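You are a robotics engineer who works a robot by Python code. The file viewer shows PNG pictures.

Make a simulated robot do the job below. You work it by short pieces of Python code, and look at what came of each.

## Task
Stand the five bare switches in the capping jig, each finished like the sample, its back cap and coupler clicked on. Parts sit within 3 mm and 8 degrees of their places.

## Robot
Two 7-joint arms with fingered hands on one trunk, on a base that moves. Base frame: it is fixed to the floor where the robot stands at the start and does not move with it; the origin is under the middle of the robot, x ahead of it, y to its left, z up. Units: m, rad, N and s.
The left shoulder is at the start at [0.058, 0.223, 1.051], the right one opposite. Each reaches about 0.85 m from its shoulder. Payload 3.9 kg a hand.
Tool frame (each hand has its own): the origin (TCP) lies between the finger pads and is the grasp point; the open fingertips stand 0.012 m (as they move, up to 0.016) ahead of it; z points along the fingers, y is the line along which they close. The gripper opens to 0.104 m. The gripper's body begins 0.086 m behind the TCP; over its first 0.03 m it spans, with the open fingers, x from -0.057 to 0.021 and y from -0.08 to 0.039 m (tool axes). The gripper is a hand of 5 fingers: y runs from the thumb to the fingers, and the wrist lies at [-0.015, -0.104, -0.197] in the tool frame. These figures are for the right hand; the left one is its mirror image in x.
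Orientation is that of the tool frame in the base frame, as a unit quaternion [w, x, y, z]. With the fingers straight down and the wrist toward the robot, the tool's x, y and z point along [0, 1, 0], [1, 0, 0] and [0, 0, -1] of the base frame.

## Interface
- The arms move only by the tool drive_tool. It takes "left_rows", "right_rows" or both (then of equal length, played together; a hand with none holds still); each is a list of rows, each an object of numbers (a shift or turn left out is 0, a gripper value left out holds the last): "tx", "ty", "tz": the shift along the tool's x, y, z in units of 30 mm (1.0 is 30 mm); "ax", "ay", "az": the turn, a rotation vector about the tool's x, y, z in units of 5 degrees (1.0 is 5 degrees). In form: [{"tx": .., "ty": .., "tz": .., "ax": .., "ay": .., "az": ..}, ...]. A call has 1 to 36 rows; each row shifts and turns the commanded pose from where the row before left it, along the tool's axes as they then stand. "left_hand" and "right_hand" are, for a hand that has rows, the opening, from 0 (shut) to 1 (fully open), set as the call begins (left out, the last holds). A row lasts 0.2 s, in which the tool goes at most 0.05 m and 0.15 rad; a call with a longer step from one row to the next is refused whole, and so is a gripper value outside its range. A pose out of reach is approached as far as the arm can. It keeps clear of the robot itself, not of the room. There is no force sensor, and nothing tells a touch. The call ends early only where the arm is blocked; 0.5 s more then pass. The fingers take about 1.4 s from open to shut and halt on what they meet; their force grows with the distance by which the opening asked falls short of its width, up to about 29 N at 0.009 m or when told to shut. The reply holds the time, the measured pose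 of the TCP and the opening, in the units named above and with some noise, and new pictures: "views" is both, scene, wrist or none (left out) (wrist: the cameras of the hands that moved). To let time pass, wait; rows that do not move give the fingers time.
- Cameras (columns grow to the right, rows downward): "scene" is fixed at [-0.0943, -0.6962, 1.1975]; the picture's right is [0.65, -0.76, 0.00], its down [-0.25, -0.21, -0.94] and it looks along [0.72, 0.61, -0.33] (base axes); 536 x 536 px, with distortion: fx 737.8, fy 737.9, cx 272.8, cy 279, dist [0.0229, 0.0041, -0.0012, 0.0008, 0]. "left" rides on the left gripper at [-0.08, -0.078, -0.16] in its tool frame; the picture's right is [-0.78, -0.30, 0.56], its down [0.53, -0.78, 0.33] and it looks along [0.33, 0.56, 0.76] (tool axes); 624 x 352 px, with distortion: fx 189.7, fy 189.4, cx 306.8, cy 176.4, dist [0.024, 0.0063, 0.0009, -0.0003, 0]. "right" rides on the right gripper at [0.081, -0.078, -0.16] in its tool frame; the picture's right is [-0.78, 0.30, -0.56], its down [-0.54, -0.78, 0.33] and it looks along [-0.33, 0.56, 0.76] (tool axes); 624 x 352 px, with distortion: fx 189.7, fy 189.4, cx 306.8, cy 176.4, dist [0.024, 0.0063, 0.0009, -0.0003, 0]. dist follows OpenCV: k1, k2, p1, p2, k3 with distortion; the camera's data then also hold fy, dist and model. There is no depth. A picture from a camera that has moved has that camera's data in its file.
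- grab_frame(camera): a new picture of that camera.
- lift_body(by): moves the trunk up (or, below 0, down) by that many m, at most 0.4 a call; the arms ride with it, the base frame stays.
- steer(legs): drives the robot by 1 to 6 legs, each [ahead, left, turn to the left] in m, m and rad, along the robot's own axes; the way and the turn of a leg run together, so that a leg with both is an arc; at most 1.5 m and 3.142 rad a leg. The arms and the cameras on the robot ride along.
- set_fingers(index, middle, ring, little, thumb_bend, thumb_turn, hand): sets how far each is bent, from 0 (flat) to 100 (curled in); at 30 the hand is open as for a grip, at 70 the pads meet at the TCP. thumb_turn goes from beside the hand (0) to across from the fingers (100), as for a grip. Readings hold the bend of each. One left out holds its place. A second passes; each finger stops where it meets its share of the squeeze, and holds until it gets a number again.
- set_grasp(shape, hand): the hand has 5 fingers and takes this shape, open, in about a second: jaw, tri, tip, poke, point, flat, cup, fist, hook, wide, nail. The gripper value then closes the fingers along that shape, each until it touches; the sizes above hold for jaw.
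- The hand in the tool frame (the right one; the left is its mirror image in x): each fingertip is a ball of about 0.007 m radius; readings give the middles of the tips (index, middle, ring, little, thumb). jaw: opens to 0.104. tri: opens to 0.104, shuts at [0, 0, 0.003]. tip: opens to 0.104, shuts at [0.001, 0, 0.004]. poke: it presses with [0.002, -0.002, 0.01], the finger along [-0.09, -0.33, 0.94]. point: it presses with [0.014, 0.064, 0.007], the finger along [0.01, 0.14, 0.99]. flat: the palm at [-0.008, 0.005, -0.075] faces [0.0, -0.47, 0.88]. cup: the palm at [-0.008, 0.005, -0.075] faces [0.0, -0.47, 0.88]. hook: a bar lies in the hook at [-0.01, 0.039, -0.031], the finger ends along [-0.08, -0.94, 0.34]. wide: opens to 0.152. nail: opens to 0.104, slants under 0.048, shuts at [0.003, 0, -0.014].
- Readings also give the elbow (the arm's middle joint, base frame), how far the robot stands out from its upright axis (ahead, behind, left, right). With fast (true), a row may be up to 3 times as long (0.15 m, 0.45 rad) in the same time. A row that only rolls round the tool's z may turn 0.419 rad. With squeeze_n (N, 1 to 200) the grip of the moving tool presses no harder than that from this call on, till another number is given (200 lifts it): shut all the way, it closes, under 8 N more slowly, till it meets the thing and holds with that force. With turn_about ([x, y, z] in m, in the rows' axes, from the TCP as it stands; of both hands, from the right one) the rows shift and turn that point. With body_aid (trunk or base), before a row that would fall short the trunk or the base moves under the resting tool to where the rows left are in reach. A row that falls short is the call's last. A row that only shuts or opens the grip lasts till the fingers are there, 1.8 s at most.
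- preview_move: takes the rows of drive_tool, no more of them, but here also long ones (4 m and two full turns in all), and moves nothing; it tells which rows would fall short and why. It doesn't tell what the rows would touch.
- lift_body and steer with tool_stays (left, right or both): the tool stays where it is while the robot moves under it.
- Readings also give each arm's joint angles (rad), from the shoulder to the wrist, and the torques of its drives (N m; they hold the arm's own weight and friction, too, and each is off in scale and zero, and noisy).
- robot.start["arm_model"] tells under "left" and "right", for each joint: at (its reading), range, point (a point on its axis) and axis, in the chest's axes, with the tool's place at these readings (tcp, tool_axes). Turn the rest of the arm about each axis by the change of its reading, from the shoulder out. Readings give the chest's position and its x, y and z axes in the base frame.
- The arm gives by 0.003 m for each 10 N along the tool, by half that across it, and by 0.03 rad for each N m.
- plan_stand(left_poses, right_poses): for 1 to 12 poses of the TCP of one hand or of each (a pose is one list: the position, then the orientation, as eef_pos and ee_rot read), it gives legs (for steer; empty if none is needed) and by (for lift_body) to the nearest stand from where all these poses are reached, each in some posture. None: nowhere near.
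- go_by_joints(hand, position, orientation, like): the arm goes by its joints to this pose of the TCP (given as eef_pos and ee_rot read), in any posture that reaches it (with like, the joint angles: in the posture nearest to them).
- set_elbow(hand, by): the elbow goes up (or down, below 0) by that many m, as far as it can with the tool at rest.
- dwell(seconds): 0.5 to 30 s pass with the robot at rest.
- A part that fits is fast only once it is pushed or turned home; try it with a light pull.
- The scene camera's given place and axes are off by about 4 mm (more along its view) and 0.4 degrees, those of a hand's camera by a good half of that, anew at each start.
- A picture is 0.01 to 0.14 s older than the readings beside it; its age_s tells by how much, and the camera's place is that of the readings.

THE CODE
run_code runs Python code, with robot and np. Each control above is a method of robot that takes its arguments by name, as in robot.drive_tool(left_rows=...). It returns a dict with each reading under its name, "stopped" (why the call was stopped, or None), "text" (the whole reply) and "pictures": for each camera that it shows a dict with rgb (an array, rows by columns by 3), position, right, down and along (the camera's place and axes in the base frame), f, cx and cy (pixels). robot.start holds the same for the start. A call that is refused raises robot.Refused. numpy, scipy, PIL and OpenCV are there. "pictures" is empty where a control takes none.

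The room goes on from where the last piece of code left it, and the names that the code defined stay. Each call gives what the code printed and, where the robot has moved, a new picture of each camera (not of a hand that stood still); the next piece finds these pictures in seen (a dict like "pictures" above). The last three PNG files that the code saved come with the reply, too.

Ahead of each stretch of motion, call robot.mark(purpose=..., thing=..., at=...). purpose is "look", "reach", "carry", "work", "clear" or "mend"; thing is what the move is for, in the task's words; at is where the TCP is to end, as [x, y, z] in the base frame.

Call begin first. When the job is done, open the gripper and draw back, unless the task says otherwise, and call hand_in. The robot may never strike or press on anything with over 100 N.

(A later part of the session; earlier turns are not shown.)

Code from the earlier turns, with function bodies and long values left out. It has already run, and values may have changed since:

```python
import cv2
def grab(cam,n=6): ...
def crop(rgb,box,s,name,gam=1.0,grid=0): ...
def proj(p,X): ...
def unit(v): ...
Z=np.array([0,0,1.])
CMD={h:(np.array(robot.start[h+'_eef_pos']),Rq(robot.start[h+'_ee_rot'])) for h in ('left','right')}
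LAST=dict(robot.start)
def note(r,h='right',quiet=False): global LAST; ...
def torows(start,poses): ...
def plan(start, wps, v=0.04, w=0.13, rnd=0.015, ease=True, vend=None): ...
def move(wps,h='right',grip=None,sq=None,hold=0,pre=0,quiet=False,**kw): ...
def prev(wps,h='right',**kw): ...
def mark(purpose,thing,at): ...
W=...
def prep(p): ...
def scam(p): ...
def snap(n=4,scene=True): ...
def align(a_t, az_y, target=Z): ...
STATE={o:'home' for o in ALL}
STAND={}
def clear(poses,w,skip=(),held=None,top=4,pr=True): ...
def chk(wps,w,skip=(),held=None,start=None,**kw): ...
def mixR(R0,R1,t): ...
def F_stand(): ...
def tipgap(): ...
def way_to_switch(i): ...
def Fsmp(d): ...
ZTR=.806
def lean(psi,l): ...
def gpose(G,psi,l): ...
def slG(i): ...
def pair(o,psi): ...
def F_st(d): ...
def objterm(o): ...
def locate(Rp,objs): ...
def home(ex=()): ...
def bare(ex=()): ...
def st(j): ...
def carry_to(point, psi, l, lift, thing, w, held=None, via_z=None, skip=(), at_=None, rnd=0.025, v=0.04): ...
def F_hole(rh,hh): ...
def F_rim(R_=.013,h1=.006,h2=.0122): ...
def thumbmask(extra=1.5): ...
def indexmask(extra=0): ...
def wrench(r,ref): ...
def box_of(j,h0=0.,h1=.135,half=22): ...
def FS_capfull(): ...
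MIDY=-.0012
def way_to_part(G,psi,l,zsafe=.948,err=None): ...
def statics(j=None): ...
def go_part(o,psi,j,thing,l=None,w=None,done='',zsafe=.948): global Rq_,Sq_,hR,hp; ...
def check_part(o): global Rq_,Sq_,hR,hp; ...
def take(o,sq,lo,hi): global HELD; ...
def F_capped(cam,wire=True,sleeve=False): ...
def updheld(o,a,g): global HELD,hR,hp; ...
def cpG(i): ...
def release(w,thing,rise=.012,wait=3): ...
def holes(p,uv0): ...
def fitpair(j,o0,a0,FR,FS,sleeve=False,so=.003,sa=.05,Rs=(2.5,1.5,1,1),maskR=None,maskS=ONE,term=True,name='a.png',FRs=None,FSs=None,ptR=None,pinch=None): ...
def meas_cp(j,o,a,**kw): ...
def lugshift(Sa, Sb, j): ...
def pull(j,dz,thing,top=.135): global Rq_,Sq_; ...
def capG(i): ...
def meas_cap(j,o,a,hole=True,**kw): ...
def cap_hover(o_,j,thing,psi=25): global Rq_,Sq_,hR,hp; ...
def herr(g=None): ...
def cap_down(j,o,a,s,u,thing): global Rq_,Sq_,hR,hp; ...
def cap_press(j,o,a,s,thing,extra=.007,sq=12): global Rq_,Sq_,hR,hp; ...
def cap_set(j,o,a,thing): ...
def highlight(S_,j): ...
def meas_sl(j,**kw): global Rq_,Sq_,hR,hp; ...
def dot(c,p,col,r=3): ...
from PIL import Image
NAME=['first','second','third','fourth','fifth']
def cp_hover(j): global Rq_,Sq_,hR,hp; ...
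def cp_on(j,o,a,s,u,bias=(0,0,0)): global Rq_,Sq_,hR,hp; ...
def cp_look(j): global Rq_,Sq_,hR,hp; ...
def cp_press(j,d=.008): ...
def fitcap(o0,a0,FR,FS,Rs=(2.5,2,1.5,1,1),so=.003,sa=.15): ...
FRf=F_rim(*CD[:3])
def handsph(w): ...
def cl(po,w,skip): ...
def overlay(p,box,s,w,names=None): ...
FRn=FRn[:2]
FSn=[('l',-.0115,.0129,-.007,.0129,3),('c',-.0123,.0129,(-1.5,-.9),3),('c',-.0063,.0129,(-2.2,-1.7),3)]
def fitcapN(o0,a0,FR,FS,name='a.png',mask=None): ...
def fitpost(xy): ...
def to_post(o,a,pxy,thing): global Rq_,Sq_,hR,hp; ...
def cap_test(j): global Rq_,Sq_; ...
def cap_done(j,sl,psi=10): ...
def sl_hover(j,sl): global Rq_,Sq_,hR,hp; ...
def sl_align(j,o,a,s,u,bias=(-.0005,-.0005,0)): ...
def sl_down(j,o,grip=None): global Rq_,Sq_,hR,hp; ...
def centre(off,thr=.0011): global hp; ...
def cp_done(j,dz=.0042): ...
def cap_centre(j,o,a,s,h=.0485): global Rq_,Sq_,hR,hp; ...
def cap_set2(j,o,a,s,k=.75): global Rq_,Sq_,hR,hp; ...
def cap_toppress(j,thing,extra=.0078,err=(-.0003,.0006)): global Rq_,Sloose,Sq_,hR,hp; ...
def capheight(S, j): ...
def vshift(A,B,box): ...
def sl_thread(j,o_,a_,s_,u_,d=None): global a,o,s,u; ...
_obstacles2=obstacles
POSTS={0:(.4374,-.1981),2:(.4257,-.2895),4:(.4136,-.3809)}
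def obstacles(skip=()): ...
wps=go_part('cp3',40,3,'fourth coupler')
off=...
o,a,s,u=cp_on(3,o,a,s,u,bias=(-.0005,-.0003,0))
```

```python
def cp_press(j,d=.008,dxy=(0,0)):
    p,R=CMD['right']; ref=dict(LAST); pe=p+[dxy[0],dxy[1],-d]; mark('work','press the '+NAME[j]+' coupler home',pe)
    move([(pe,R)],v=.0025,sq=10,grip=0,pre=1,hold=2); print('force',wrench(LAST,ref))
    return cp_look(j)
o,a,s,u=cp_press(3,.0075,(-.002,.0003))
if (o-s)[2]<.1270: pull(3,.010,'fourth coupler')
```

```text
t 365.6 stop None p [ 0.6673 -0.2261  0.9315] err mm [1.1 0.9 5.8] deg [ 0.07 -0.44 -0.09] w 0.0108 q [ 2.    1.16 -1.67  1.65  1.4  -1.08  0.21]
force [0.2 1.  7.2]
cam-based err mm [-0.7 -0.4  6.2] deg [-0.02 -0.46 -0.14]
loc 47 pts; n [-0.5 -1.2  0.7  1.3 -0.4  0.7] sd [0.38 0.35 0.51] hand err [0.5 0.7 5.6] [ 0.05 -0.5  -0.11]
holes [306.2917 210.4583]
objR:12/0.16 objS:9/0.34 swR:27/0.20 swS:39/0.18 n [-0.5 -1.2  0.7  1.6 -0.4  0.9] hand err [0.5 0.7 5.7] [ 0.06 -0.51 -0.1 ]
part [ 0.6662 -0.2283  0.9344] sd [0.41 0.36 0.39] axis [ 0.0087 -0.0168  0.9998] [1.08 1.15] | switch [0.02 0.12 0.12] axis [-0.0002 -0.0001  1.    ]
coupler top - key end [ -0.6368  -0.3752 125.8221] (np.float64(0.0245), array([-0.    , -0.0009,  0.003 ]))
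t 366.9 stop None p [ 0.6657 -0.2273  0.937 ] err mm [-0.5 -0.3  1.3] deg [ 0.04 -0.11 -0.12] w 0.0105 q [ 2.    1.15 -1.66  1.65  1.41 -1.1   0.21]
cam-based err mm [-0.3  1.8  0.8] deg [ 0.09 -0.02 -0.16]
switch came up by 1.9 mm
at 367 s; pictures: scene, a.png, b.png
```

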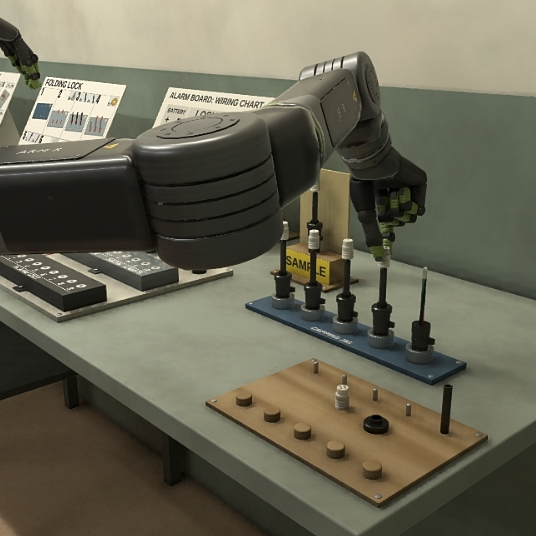

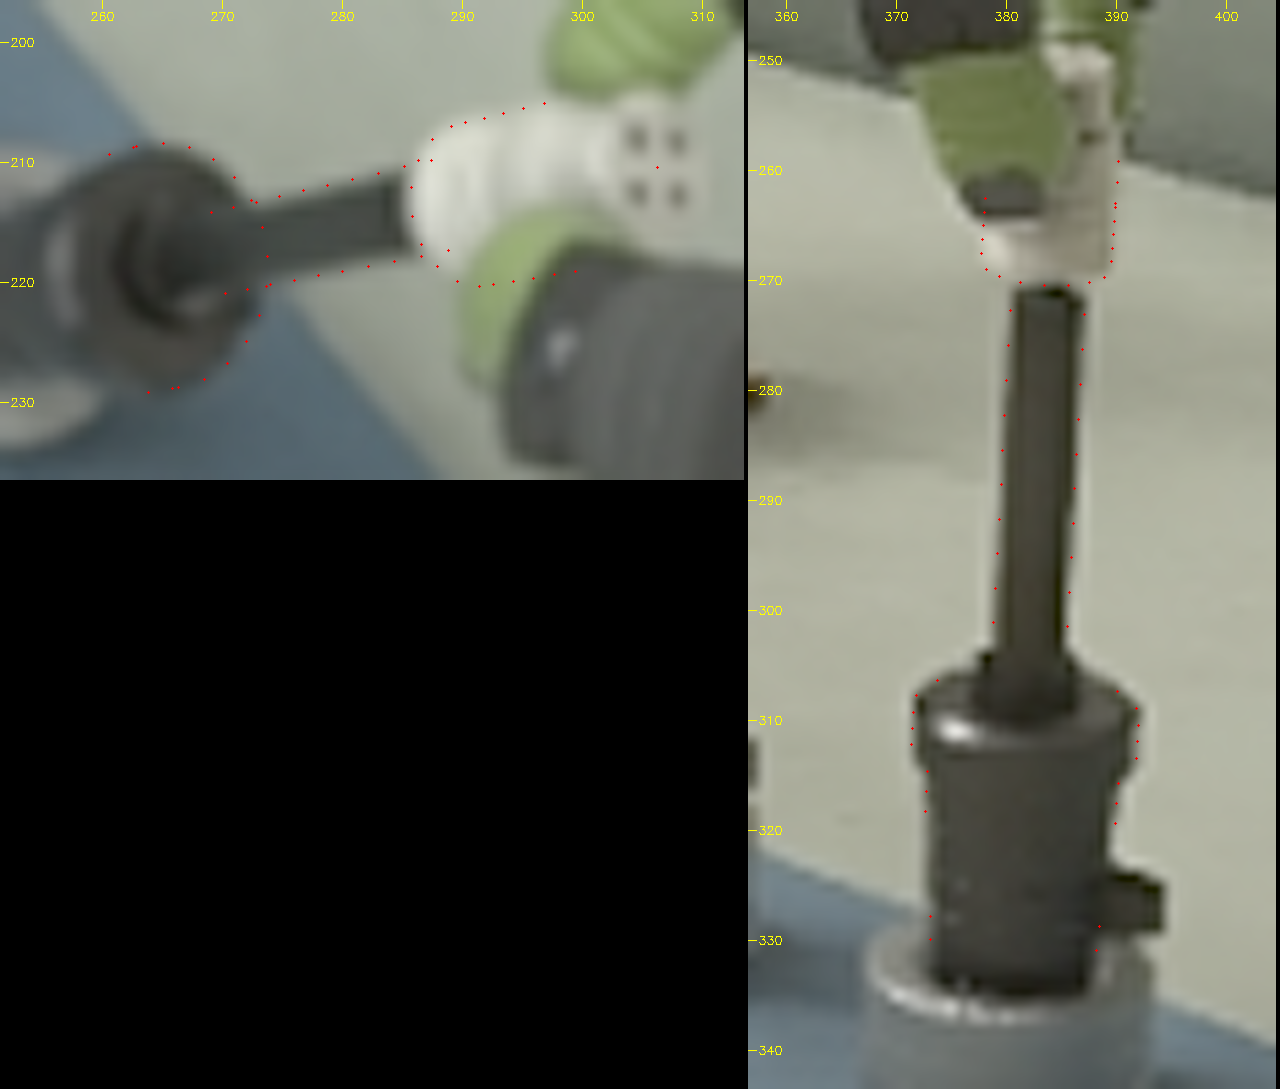

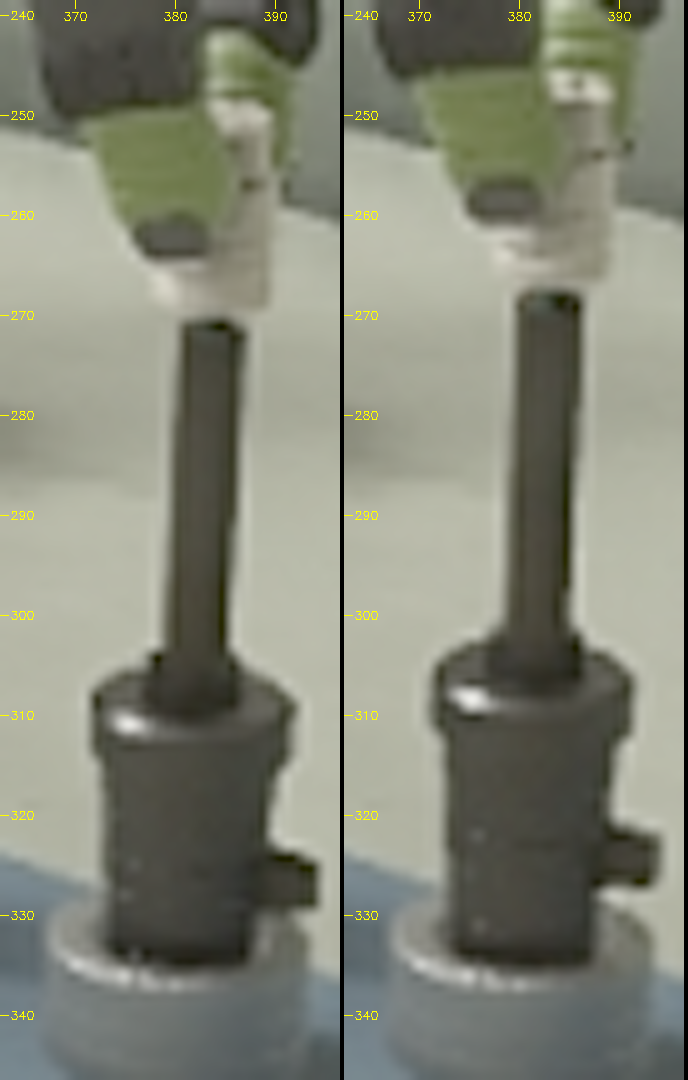

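```python
POSTS[3]=(.4206,-.335); POSTS[1]=(.4327,-.2435)
_o3=obstacles
def obstacles(skip=()):
    C,K=_o3(skip); return [c for c in C if c[4]!='post'],K
NM=np.array([.0012,-.0006,-.015])
for psi in (-20,-10,0,10,20,30,40):
    SHAPE='nail'; R_=lean(psi,0); pg=np.r_[W['cap3'],ZTR+.007]-R_@NM
    print('pick',psi,cl([(pg+[0,0,dz],R_) for dz in (0,.01,.02,.03,.05)],.036,('cap3','table')))
for k in (2,3,4):
  for psi in (10,25,40):
    SHAPE='nail'; R_=lean(psi,0); pg=np.r_[POSTS[k],ZTR+.013]-R_@NM
    a1=cl([(pg,R_)],.044,('cap3','table','post%d'%k))
    SHAPE='tip'; pg,Rg=gpose(np.r_[POSTS[k],.8156],psi,10)
    print('post',k,psi,a1,'||',cl([(pg,Rg)],.104,('cap3','table','post%d'%k)))
SHAPE='tip'
```

```text
pick -20 pin3-ixD -5.1 @0, post3-thIP 6.3 @0, sl4-rP 13.9 @0 of 5
pick -10 pin3-ixD -3.1 @0, post3-thIP 2.1 @0, sl4-rP 13.2 @0 of 5
pick 0 pin3-mP -4.0 @0, post3-thIP 1.7 @0, sl4-lP 10.2 @0 of 5
pick 10 pin3-mP -2.8 @0, post3-thIP 5.2 @0, sl4-lP 5.8 @0 of 5
pick 20 pin3-rP 0.8 @0, sl4-lp 5.0 @0, post3-thIP 11.3 @0 of 5
pick 30 pin3-rP -0.4 @0, sl4-lp 9.1 @0, pin2-ixD 9.4 @0 of 5
pick 40 pin3-rP 1.9 @0, pin2-ixD 10.6 @0, cp2-ixP 13.1 @0 of 5
post 2 10 cp2-ixP 15.5 @0, post3-rD 18.9 @0, post1-ixT 29.5 @0 of 1 || cp2-ixD -5.7 @0, post3-rD 27.4 @0, pin2-ixD 40.5 @0 of 1
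post 2 25 cp2-mP 18.6 @0, post3-rD 20.6 @0, post1-ixT 22.4 @0 of 1 || cp2-ixD 10.2 @0, post3-rD 28.8 @0, post1-ixT 35.2 @0 of 1
post 2 40 post3-thD 13.7 @0, post1-ixT 15.3 @0, cp2-rP 17.2 @0 of 1 || cp2-rP 20.2 @0, post1-ixT 23.2 @0, post3-thT 24.4 @0 of 1
post 3 10 post4-rD 19.3 @0, post2-ixT 29.9 @0, cp2-ixP 32.7 @0 of 1 || cp2-ixD 25.4 @0, post4-rD 27.6 @0, pin3-ixD 39.8 @0 of 1
post 3 25 post4-rD 21.3 @0, post2-ixT 22.9 @0, cp2-ixP 28.4 @0 of 1 || cp2-ixD 12.8 @0, post4-rD 29.3 @0, post2-ixT 36.7 @0 of 1
post 3 40 post4-thD 12.6 @0, post2-ixT 15.7 @0, cp2-ixP 31.2 @0 of 1 || cp2-ixD 12.0 @0, post4-thT 22.6 @0, post2-ixT 25.0 @0 of 1
post 4 10 post3-ixT 29.4 @0, sl4-ixP 53.4 @0, pin3-ixP 61.2 @0 of 1 || sl4-ixP 31.6 @0, pin3-ixP 43.8 @0, post3-ixT 46.5 @0 of 1
post 4 25 post3-ixT 22.3 @0, sl4-rP 57.5 @0, post2-ixD 59.3 @0 of 1 || post3-ixT 35.1 @0, pin3-ixP 45.1 @0, sl4-ixP 48.6 @0 of 1
post 4 40 post3-ixT 15.2 @0, post2-ixD 48.5 @0, sl4-palm 54.2 @0 of 1 || post3-ixT 23.2 @0, cp2-ixP 43.3 @0, post2-ixT 47.0 @0 of 1
at 367 s; pictures: none, as the robot has not moved
```

```python
S_=prep(grab('scene',6)); c=scam(S_)
a_=crop(S_['rgb'],(355,380,425,440),14,None,.6,10)
for i in (2,3):
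    for h in (0,.010,.012,.014,.016):
        q=proj(c,np.r_[W['sl%d'%i],ZTR+h]); cv2.circle(a_,(int((q[0]-355+.5)*14),int((q[1]-380+.5)*14)),2,(255,0,0),-1)
Image.fromarray(a_).save('a.png')
for psi in (35,40,45,50,55,60,70):
    SHAPE='nail'; R_=lean(psi,0); pg=np.r_[W['cap3'],ZTR+.007]-R_@NM
    print('pick',psi,cl([(pg+[0,0,dz],R_) for dz in (0,.01,.02,.03,.05)],.036,('cap3','table')))
SHAPE='tip'
```

```text
pick 35 pin3-rP 0.2 @0, pin2-ixD 9.6 @0, sl4-lp 12.4 @0 of 5
pick 40 pin3-rP 1.9 @0, pin2-ixD 10.6 @0, cp2-ixP 13.1 @0 of 5
pick 45 pin3-rP 4.4 @0, cp2-ixP 9.4 @0, pin2-mP 10.1 @0 of 5
pick 50 cp2-ixP 6.1 @0, pin3-rP 7.3 @0, pin2-mP 9.4 @0 of 5
pick 55 cp2-ixP 3.3 @0, pin3-rm 8.8 @0, pin2-mP 9.5 @0 of 5
pick 60 cp2-ixD 1.3 @0, pin3-rm 9.5 @0, pin2-mP 10.4 @0 of 5
pick 70 cp2-ixD -1.8 @0, pin2-rP 9.6 @0, pin3-rm 12.2 @0 of 5
at 367 s; pictures: a.png
```

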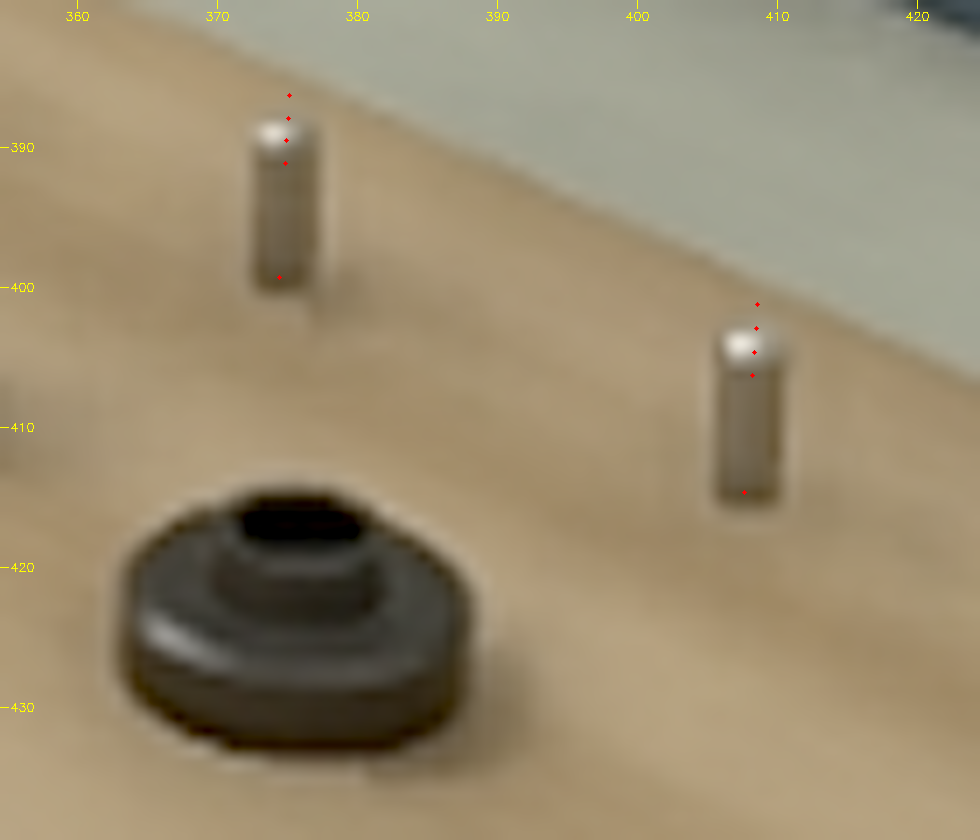

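```python
p,R=CMD['right']; mark('work','fourth coupler',p-[0,0,.0035])
move([(p-[0,0,.0035],R)],v=.004,quiet=True); STAND[3]='cp'
p,R=CMD['right']; Rn=lean(46,0); pg=np.r_[W['cap3'],ZTR+.007]-Rn@NM-[.0012,.0008,.0006]
dv=pg-p; dv[2]=0; n=np.linalg.norm(dv)
wps=[(np.r_[p[:2],.962],R),(np.r_[(p+dv*(.06/n))[:2],.962],mixR(R,Rn,.3)),(np.r_[pg[:2],.885],Rn),(pg+[0,0,.012],Rn)]
SHAPE='tip'; c1=chk(wps[:3],.104,skip=('table',),rnd=.015)
SHAPE='nail'; c2=chk(wps+[(pg,Rn)],.036,skip=('table','cap3','st3'),rnd=.015); t=prev(wps+[(pg,Rn)],rnd=.015)
if min(c1,c2)>.002 and 'every row' in t:
    mark('clear','fourth coupler',p)
    r=robot.set_grasp(shape='nail',hand='right'); note(r)
    mark('reach','fifth back cap',pg)
    move(wps,rnd=.015,grip=.036/.104,sq=5)
    Rq_,Sq_=snap(5); hp,hR=locate(Rq_,home(['cap3'])+bare()+['ring3','ring4']); print(tipgap())
    o,a=fitcap(np.r_[W['cap3'],ZTR+.012],Z,[('c',-.0123,.01285,(-1.3,1.3),12),('c',-.0065,.01285,(2.0,4.2),10)],[('l',-.0115,.0129,-.007,.0129,3),('c',-.0123,.0129,(-1.4,1.4),12)],sa=.005,so=.0006)
    off=hR.T@(np.r_[o[:2],(hp+hR@tipgap()[1])[2]]-hp)-tipgap()[1]; print('cap - pinch',off*1000,'ball over tray',((hp+hR@tipgap()[1])[2]-ZTR)*1000)
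else: SHAPE='tip'
```

```text
clear mm: st3-ixT 9.2 @19, st4-ixT 33.9 @25, cp2-ixT 48.9 @51, pin2-ixT 52.7 @51 of 52
clear mm: pin3-rP 4.1 @68, cp2-ixP 8.1 @68, pin2-mP 11.2 @68, sl4-lD 14.8 @66 of 69
11 rows: every row is in reach
right fingertips at the last pose, as now bent (base frame): [[0.494, -0.33, 0.794], [0.492, -0.346, 0.857], [0.502, -0.359, 0.863], [0.51, -0.368, 0.869], [0.478, -0.348, 0.795]]
t 368.3 stop None p [ 0.6653 -0.2263  0.9339] err mm [-0.9  0.7  1.7] deg [ 0.04 -0.11 -0.12] w 0.0973 q [ 2.    1.15 -1.66  1.65  1.41 -1.09  0.21]
t 371.5 stop None p [ 0.4874 -0.3371  0.8112] err mm [0.7 2.  1.8] deg [-0.09 -0.21 -0.05] w 0.0361 q [ 1.71  1.59 -1.67  1.51  2.17 -1.13 -1.18]
cam-based err mm [-0.4  2.2  2.4] deg [-0.1  -0.24 -0.07]
loc 55 pts; n [ 0.5  0.2  0.7 -0.4 -0.1 -0.5] sd [0.31 0.31 0.52] hand err [0.3 1.9 2. ] [-0.14 -0.23 -0.06]
(np.float64(0.0513), array([ 0.0022, -0.0003, -0.0144]))
[(17, np.float64(0.1)), (10, np.float64(0.11))] o [ 0.4866 -0.3379  0.8179] [0.29 0.21 0.33] a [-0.0002  0.      1.    ] [0.3 0.3]
cap - pinch [-2.4312 -0.4677  0.0106] ball over tray 19.839327935465057
at 372 s; pictures: scene, right, a.png
```

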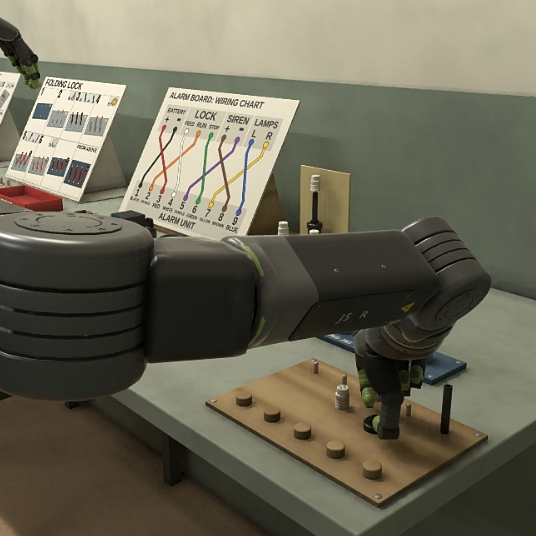

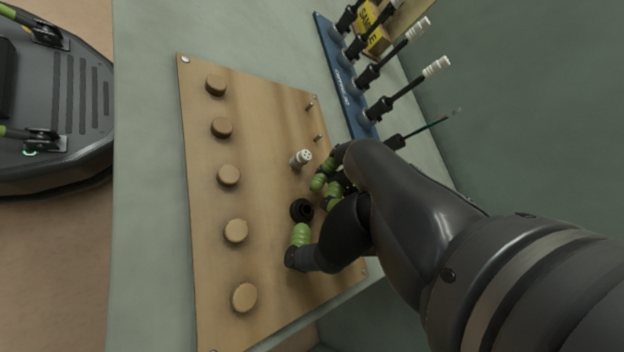

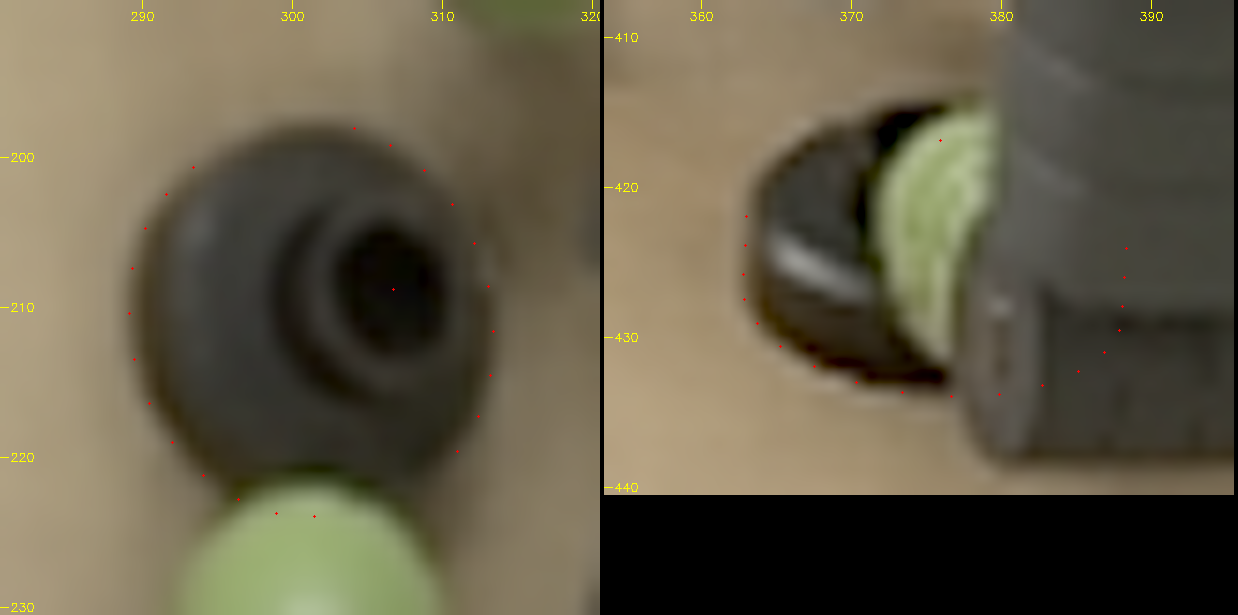

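```python
p,R=CMD['right']; d=hR@np.array([off[0]*.8,0,0]); d[2]=0; ref=dict(LAST)
move([(p+d-[0,0,.004],R),(p+d-[0,0,.0142],R)],v=.005,rnd=.002); print(wrench(LAST,ref))
Rq_,Sq_=snap(4); hp,hR=locate(Rq_,home(['cap3'])+bare()+['ring3','ring4']); t=np.array(LAST['right_fingertips'])
hb=[((hp+hR@t[k])[2]-ZTR)*1000 for k in (0,4)]; off=hR.T@(np.r_[W['cap3'],ZTR+.007]-hp)-tipgap()[1]
print('balls over tray mm',hb,'cap - pinch',off*1000)
if np.mean(hb)<7.8 and abs(off[0])<.002:
    move([],grip=0,sq=5,hold=1); gap,mid_=tipgap(); print(gap,mid_)
    if .028<gap<.042:
        p,R=CMD['right']; mark('carry','fifth back cap',np.r_[POSTS[3],.805]); move([(p+[0,0,.024],R)],v=.008); print(tipgap(),LAST['right_fingertips'][0],LAST['right_fingertips'][4])
        STATE['cap3']='gone'
        Rq_,Sq_=snap(6); hp,hR=locate(Rq_,home()+bare()+['ring3','ring4'])
        gap,mid_=tipgap(); P=hp+hR@mid_
        o,a=fitcapN(P+[0,0,.005],Z,FRn,[('l',-.0115,.0129,-.007,.0129,3,(-1,)),('c',-.0123,.0129,(-1.5,-.5),5),('c',-.0063,.0129,(-2.3,-1.7),3)])
        pxy,pd=fitpost(np.array(POSTS[3]))
```

```text
t 373.0 stop None p [ 0.4891 -0.3398  0.798 ] err mm [1.  0.6 2.8] deg [-0.02 -0.36 -0.05] w 0.036 q [ 1.68  1.58 -1.69  1.49  2.2  -1.1  -1.21]
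[1.3 0.7 2. ]
cam-based err mm [0.2 0.6 3.4] deg [-0.08 -0.25 -0.07]
loc 56 pts; n [ 0.1 -1.   0.3  0.5 -0.3 -0.7] sd [0.3  0.3  0.52] hand err [0.6 1.8 3.6] [-0.08 -0.25 -0.01]
balls over tray mm [np.float64(7.599553837496331), np.float64(7.403377812628897)] cap - pinch [0.4927 0.0127 0.4995]
t 373.8 stop None p [ 0.4899 -0.3403  0.7971] err mm [1.8 0.1 1.9] deg [-0.02 -0.36  0.06] w 0.0261 q [ 1.68  1.58 -1.69  1.49  2.2  -1.1  -1.21]
0.0388 [ 0.0015 -0.0003 -0.0146]
t 375.1 stop None p [ 0.4897 -0.3406  0.8205] err mm [ 1.6 -0.2  1.3] deg [-0.09 -0.21  0.06] w 0.0208 q [ 1.7   1.59 -1.64  1.5   2.17 -1.16 -1.17]
(np.float64(0.0365), array([ 0.0033, -0.0009, -0.0146])) [0.0033, 0.0173, -0.014] [0.0032, -0.0192, -0.0151]
cam-based err mm [ 0.2  0.4 -0.3] deg [-0.14 -0.16  0.02]
loc 54 pts; n [ 1.2 -0.7 -0.   0.4  0.9 -0.4] sd [0.31 0.31 0.52] hand err [1.3 0.7 0.7] [-0.15 -0.22  0.03]
[(16, np.float64(0.14)), (11, np.float64(0.14))] o [ 0.4857 -0.3381  0.8383] [0.54 0.5  0.45] a [-0.0198  0.0022  0.9998] [1.6 2.5] tool [ 0.0038 -0.0013 -0.0184] [ 0.0112 -0.0114 -0.9999]
[(37, np.float64(0.3)), (36, np.float64(0.31))] post [ 0.4193 -0.3355] [0.1462 0.1056] [0.0086 0.0091]
at 375 s; pictures: scene, right, a.png, b.png
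```

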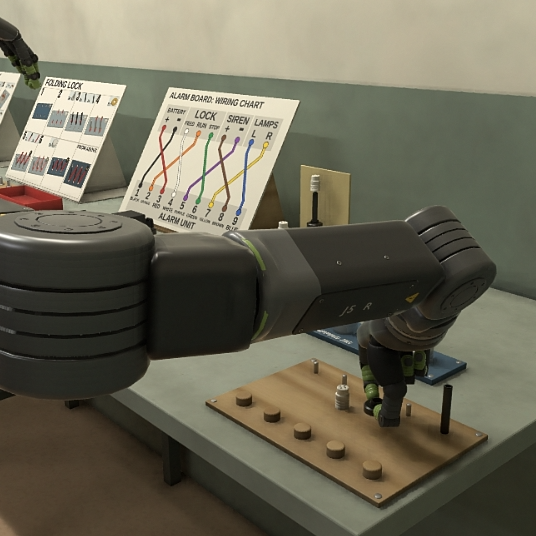

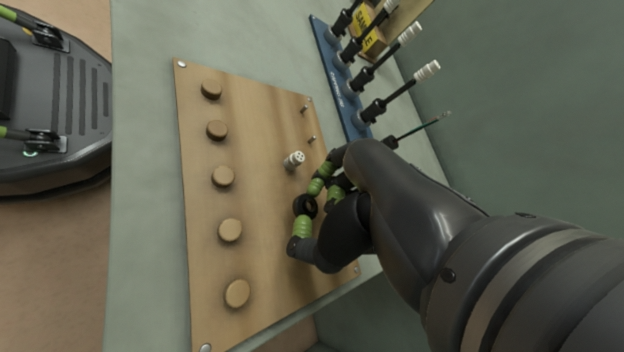

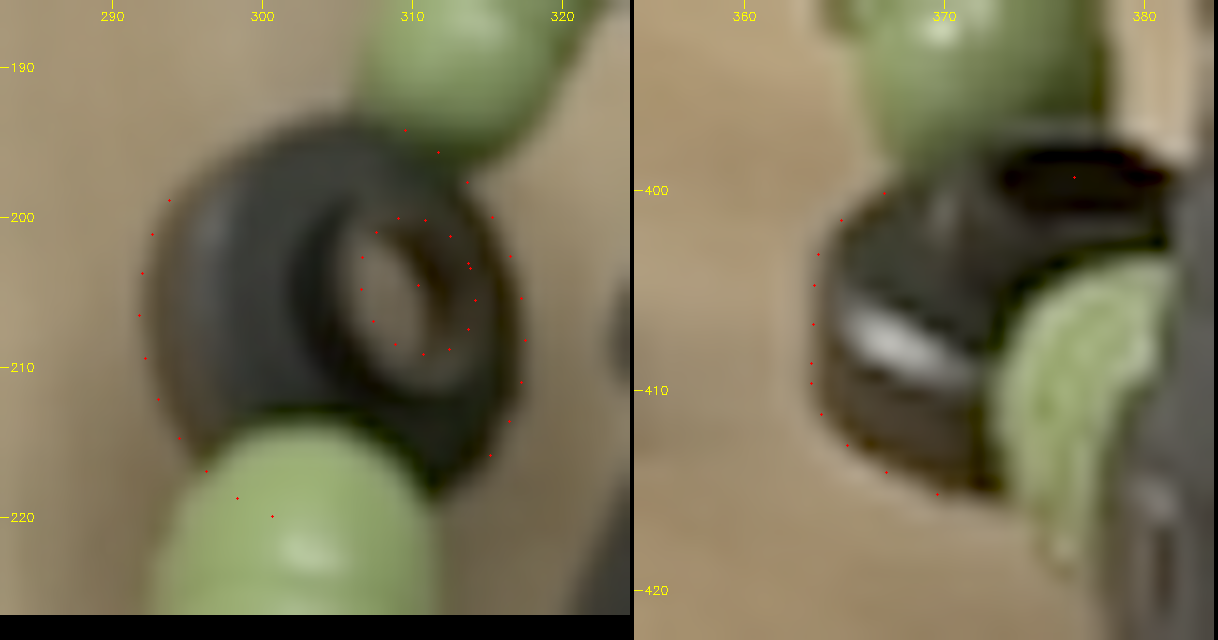

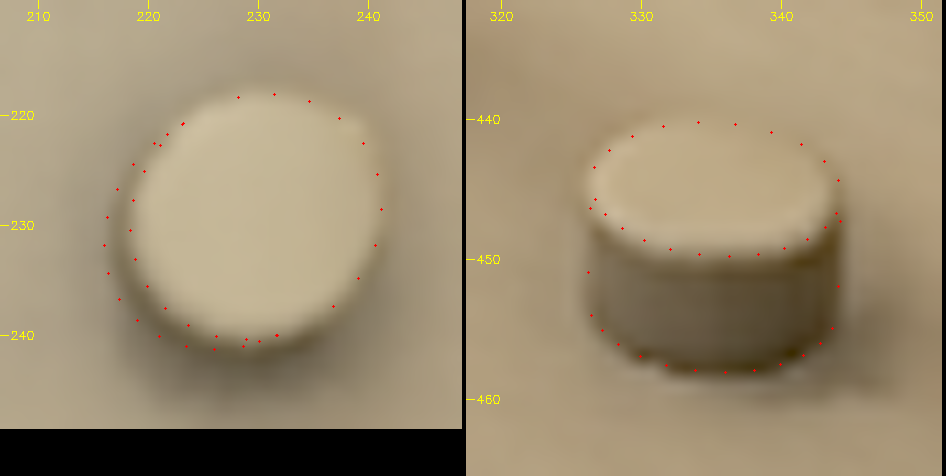

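```python
POSTS[3]=tuple(pxy); o_t=hR.T@(o-hp); a_t=hR.T@a; ob_t=o_t-a_t*.0123; e=hp-CMD['right'][0]; e[2]=.0012
Rh=align(unit(a_t+[0,0,-.6]),30); pe=np.r_[pxy,ZTR+.0048]-Rh@ob_t-e; p,R=CMD['right']
wps=[(np.r_[pe[:2],p[2]+.001],Rh),(pe,Rh)]
c=chk(wps,.026,skip=('cap3','table','post3'),rnd=.004); t=prev(wps,rnd=.004)
if c>.002 and 'every row' in t:
    mark('carry','fifth back cap',pe)
    poses=plan(CMD['right'],wps[:1],v=.014)+plan(wps[0],wps[1:],v=.006)
    r=robot.drive_tool(right_rows=torows(CMD['right'],poses)); CMD['right']=poses[-1]; note(r,'right',False)
    Rq_,Sq_=snap(5); hp,hR=locate(Rq_,home()+bare()+['ring3','ring4'])
    o,a=fitcapN(hp+hR@o_t,hR@a_t,FRn,FSn); print('skirt - post foot',(o-a*.0123-np.r_[pxy,ZTR])*1000,tipgap())
```

```text
clear mm: post4-thD 15.7 @17, cp2-ixD 16.0 @1, sl4-lD 17.2 @0, post2-ixD 21.8 @17 of 18
5 rows: every row is in reach
right fingertips at the last pose, as now bent (base frame): [[0.435, -0.327, 0.818], [0.424, -0.348, 0.861], [0.429, -0.363, 0.867], [0.434, -0.373, 0.873], [0.404, -0.345, 0.819]]
t 377.6 stop None p [ 0.4216 -0.3381  0.8059] err mm [0.8 0.6 2.5] deg [-0.03 -0.36  0.16] w 0.0208 q [ 1.65  1.86 -1.66  1.78  2.07 -0.95 -0.93]
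cam-based err mm [0.2 0.1 1.4] deg [-0.1  -0.29  0.04]
loc 64 pts; n [-0.5 -0.5  0.1  0.2 -0.4 -0.7] sd [0.34 0.37 0.59] hand err [0.  0.8 1.2] [-0.11 -0.27  0.09]
[(16, np.float64(0.3)), (12, np.float64(0.14))] o [ 0.4179 -0.3353  0.8228] [0.54 0.58 0.42] a [-0.0128 -0.0069  0.9999] [3.  2.9] tool [ 0.0038 -0.0013 -0.0181] [ 0.0034 -0.0185 -0.9998]
skirt - post foot [-1.2094  0.2935  4.5146] (np.float64(0.0365), array([ 0.0033, -0.0009, -0.0146]))
at 378 s; pictures: scene, right, a.png
```

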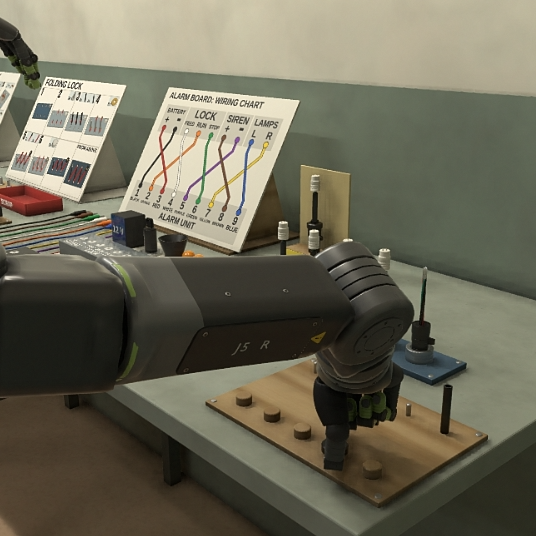

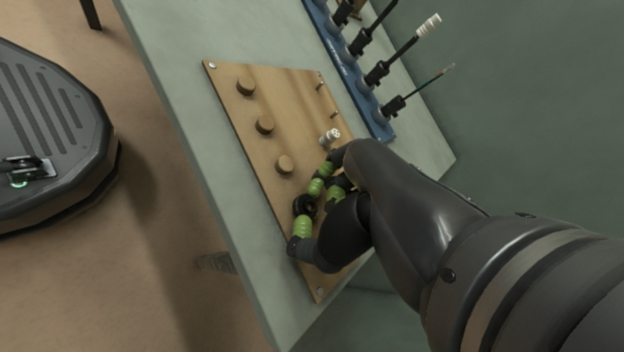

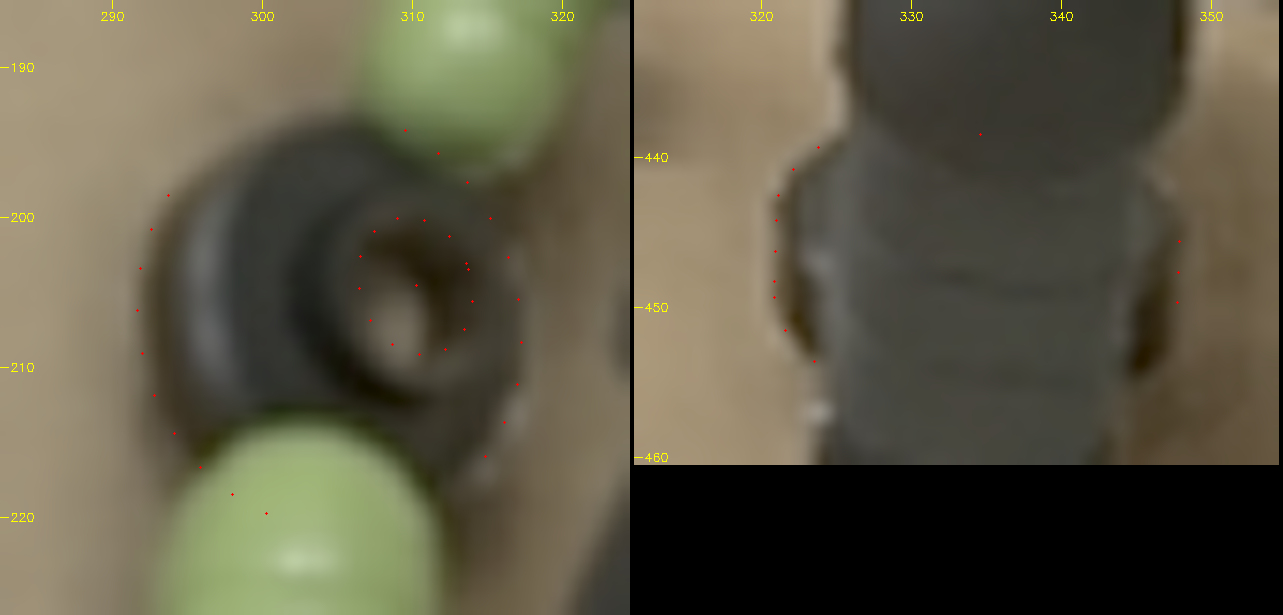

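```python
W['cap0']=o[:2].copy()+[.0003,0]; STATE['cap0']='home'   # slot 0 now stands for this cap on its post
G=capG(0); pg,Rg=gpose(G,25,10); pg=pg-Rg[:,1]*MIDY-np.array([.0003,.0008,.001])
SHAPE='tip'; c=clear([(pg,Rg)],.104,skip=('cap0','table','post3')); SHAPE='nail'
p,R=CMD['right']; wps=[(p+[0,0,.006],R),(pg,Rg)]
c2=chk(wps,.044,skip=('table','post3'),rnd=.003); t=prev(wps,rnd=.003)
if min(c,c2)>.001 and 'every row' in t:
    mark('reach','fifth back cap',pg)
    move(wps,grip=.044/.104,pre=3,v=.006,rnd=.003)
    r=robot.set_grasp(shape='tip',hand='right'); note(r); SHAPE='tip'
    Rq_,Sq_=snap(5); hp,hR=locate(Rq_,home(['cap0'])+bare()+['ring3','ring4'])
    o,a=fitcap(np.r_[W['cap0'],.8228],Z,FRf,[('l',-.0115,.0129,-.007,.0129,3),('c',-.0063,.0129,(1.7,2.4),4),('c',-.0063,.0129,(-2.4,-1.7),4)],sa=.02,so=.001)
    W['cap0']=o[:2].copy(); off=hR.T@(capG(0)-hp)-np.array([.0005,-.001,.003]); print('part - pinch',off*1000)
```

```text
clear mm: cp2-ixD 14.2 @0, post4-rD 27.9 @0, post2-ixT 35.5 @0, pin2-ixP 45.1 @0 of 1
clear mm: cap0-mD 8.1 @0, post4-thT 17.8 @0, post2-ixT 23.5 @0, cp2-ixP 32.1 @0 of 11
4 rows: every row is in reach
right fingertips at the last pose, as now bent (base frame): [[0.435, -0.328, 0.833], [0.425, -0.354, 0.873], [0.429, -0.37, 0.876], [0.435, -0.382, 0.88], [0.402, -0.343, 0.834]]
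t 380.8 stop None p [ 0.4184 -0.3351  0.819 ] err mm [-0.9  1.1  0.8] deg [-0.05  0.11 -0.13] w 0.0435 q [ 1.64  1.83 -1.62  1.7   2.17 -1.06 -0.83]
t 381.7 stop None p [ 0.4183 -0.3351  0.8189] err mm [-1.   1.1  0.7] deg [-0.11  0.02 -0.14] w 0.0985 q [ 1.64  1.83 -1.62  1.7   2.17 -1.06 -0.83]
cam-based err mm [-0.8  2.   0.7] deg [-0.01  0.11 -0.28]
loc 67 pts; n [ 0.2 -0.   0.2 -0.1  0.2 -0.8] sd [0.36 0.37 0.58] hand err [-0.6  1.8  0.7] [-0.05  0.1  -0.25]
[(24, np.float64(0.21)), (8, np.float64(0.25))] o [ 0.4178 -0.3353  0.8229] [0.35 0.28 0.51] a [-0.0029 -0.0003  1.    ] [1.1 1.1]
part - pinch [-1.5516 -0.1858  0.0839]
at 382 s; pictures: scene, right, a.png
```

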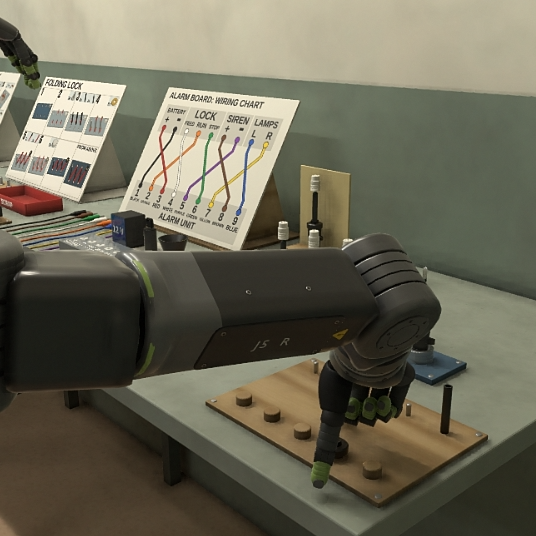

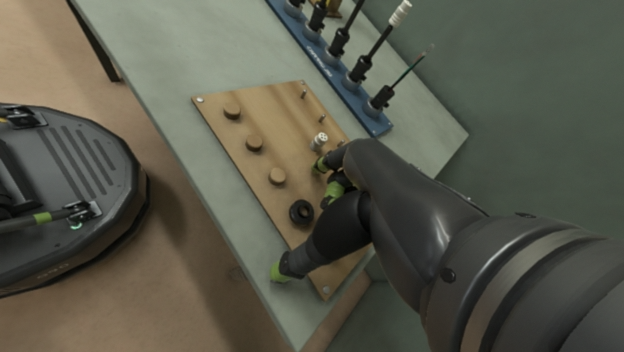

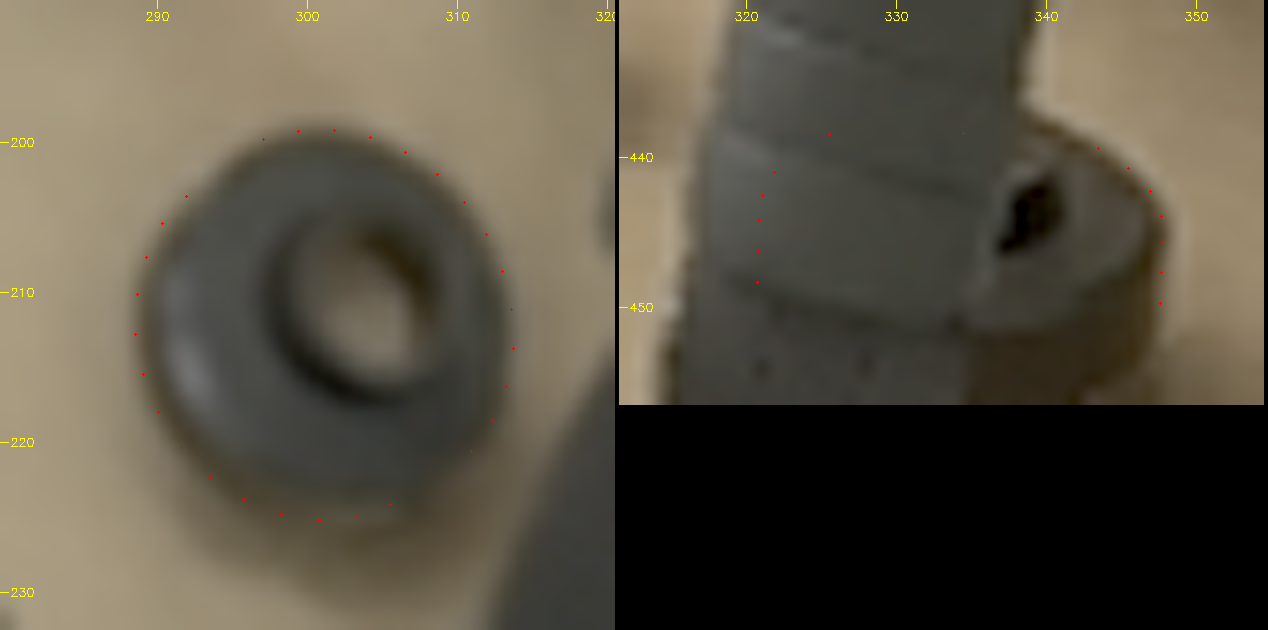

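```python
j=4
p,R=CMD['right']; d=hR@np.array([off[0]*.8,0,0]); d[2]=0
move([(p+d,R)],grip=.035/.104,sq=8,v=.002,hold=3,quiet=True); hp=hp+d
if take('cap0',8,.033,.041):
    res=cap_hover('cap0',4,'fifth back cap')
    if res: o,a,s,u=res
```

```text
t 384.6 stop None p [ 0.4198 -0.3366  0.8187] err mm [0.  0.7 0.5] deg [-0.11  0.02 -0.14] w 0.0232 q [ 1.64  1.82 -1.62  1.68  2.17 -1.06 -0.83]
tips 0.036 [ 0.0004 -0.0012  0.0034] [0.0004, 0.0168, 0.0035] [0.0005, -0.0192, 0.0032]
clear mm: st4-held 6.4 @64, post3-held 9.5 @0, post4-thT 24.8 @0, post2-ixT 27.4 @0 of 65
10 rows: every row is in reach
right fingertips at the last pose, as now bent (base frame): [[0.676, -0.28, 0.939], [0.665, -0.307, 0.994], [0.669, -0.323, 0.998], [0.674, -0.334, 1.002], [0.643, -0.296, 0.94]]
t 387.8 stop None p [ 0.6596 -0.2884  0.9426] err mm [-0.9  0.5 -0.1] deg [-0.06 -0.09 -0.14] w 0.0231 q [ 1.82  1.09 -1.39  1.07  1.96 -1.33 -0.52]
cam-based err mm [-0.7 -0.2  0.4] deg [-0.15 -0.04 -0.35]
loc 37 pts; n [-0.  -0.8  0.5  1.2 -0.1 -0.2] sd [0.39 0.37 0.5 ] hand err [0.2 0.6 0.4] [-0.11 -0.09 -0.31]
[0.0004, 0.0168, 0.0035] [0.0, -0.0189, 0.0022] [0.2969, -0.3138, 1.0696]
objR:35/0.09 objS:12/0.15 swR:14/0.19 swS:35/0.17 n [-0.2 -0.8  0.6  1.5 -0.  -0.6] hand err [0.2 0.7 0.3] [-0.11 -0.1  -0.29]
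part [ 0.6589 -0.2874  0.9485] sd [0.39 0.29 0.38] axis [-0.002  -0.0094  1.    ] [1.31 1.28] | switch [-0.09 -0.1   0.01] axis [-0.0002  0.0002  1.    ]
cap - tip (mm) [-0.0946  1.4627 11.0908]
in hand {'o': array([ 0.0024, -0.0013, -0.0053]), 'a': array([ 0.1635, -0.0069, -0.9865])}
at 388 s; pictures: scene, right, a.png
```

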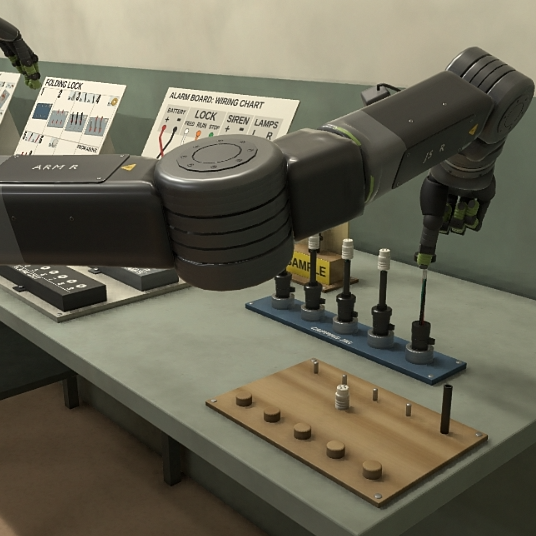

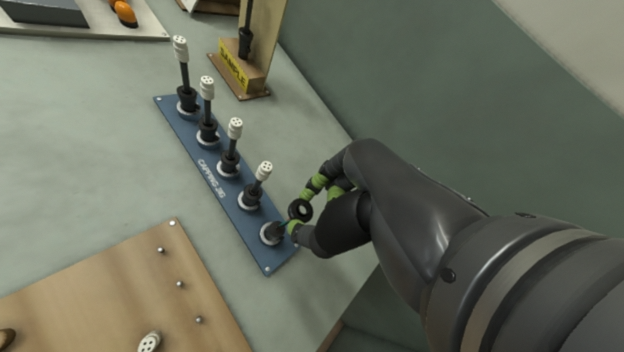

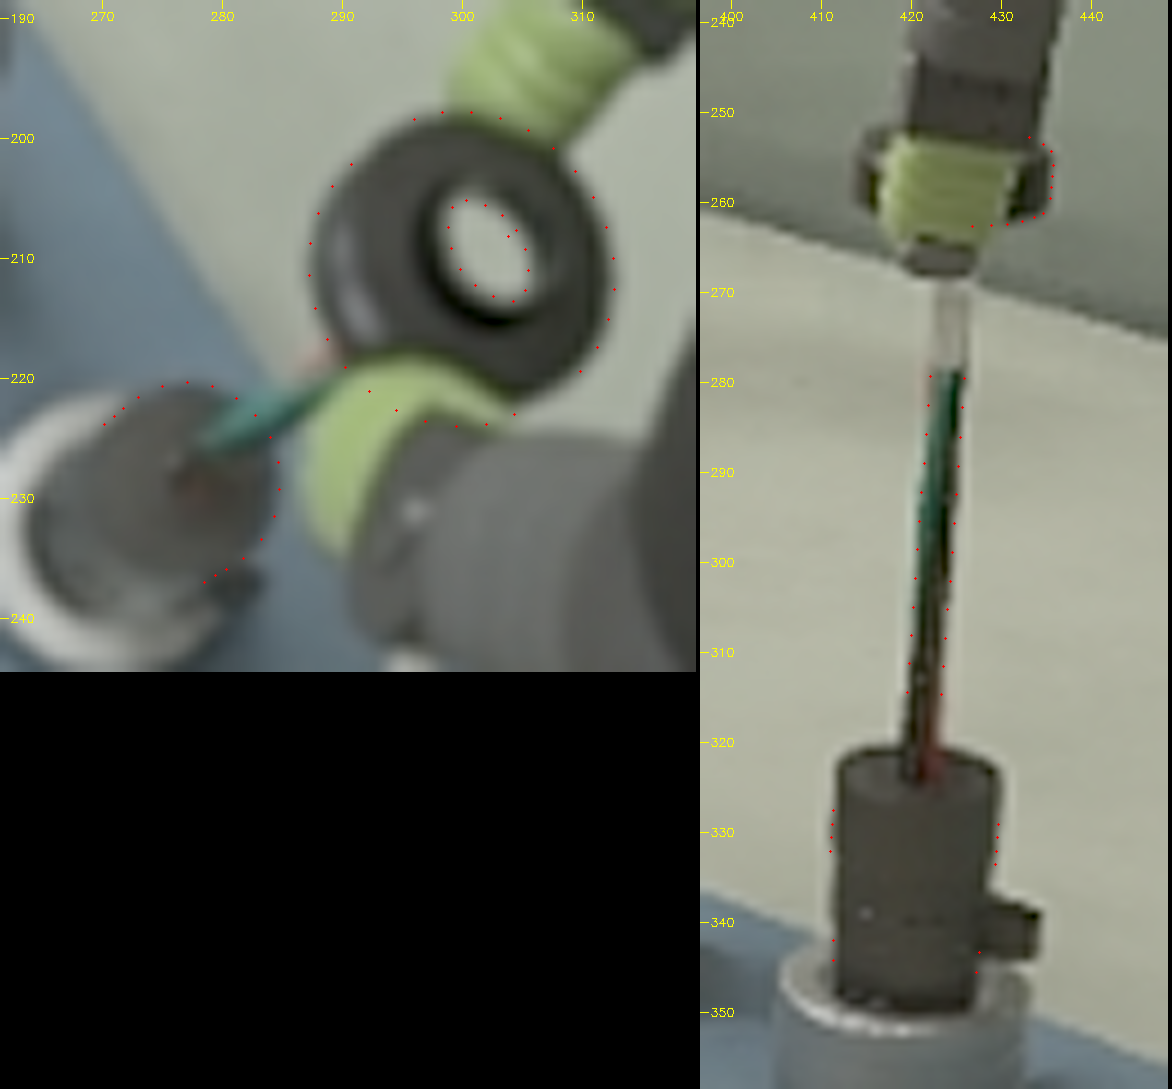

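```python
res=cap_down(4,o,a,s,u,'fifth back cap')
if res: o,a,s,u=res
```

```text
clear mm: ring4-ixT 30.3 @15, st3-ixT 35.5 @15, table-ixT 45.0 @15, ring3-ixT 46.5 @15 of 16
t 389.9 stop None p [ 0.6628 -0.2891  0.8633] err mm [ 2.2  1.3 -1. ] deg [ 0.21 -0.14 -0.14] w 0.0232 q [ 1.64  1.11 -1.38  1.1   1.98 -1.18 -0.59]
cam-based err mm [1.2 0.2 0.3] deg [ 0.23 -0.08 -0.24]
loc 27 pts; n [-0.3 -0.8  0.   0.6 -0.3  0.1] sd [0.34 0.32 0.61] hand err [1.4 1.2 0.5] [ 0.26 -0.09 -0.22]
objR:18/0.26 objS:8/0.11 swR:16/0.40 swS:12/0.21 n [-0.2 -0.8 -0.1  0.7 -0.3  0. ] hand err [1.4 1.1 0.7] [ 0.27 -0.1  -0.22]
part [ 0.6603 -0.2881  0.8705] sd [0.42 0.29 0.42] axis [ 0.0002 -0.0094  1.    ] [1.1  1.08] | switch [-0.36 -0.2  -0.  ] axis [-0.0004 -0.0009  1.    ]
skirt - switch (mm) [ 1.5819  0.9874 49.9076]
at 390 s; pictures: scene, right, a.png
```

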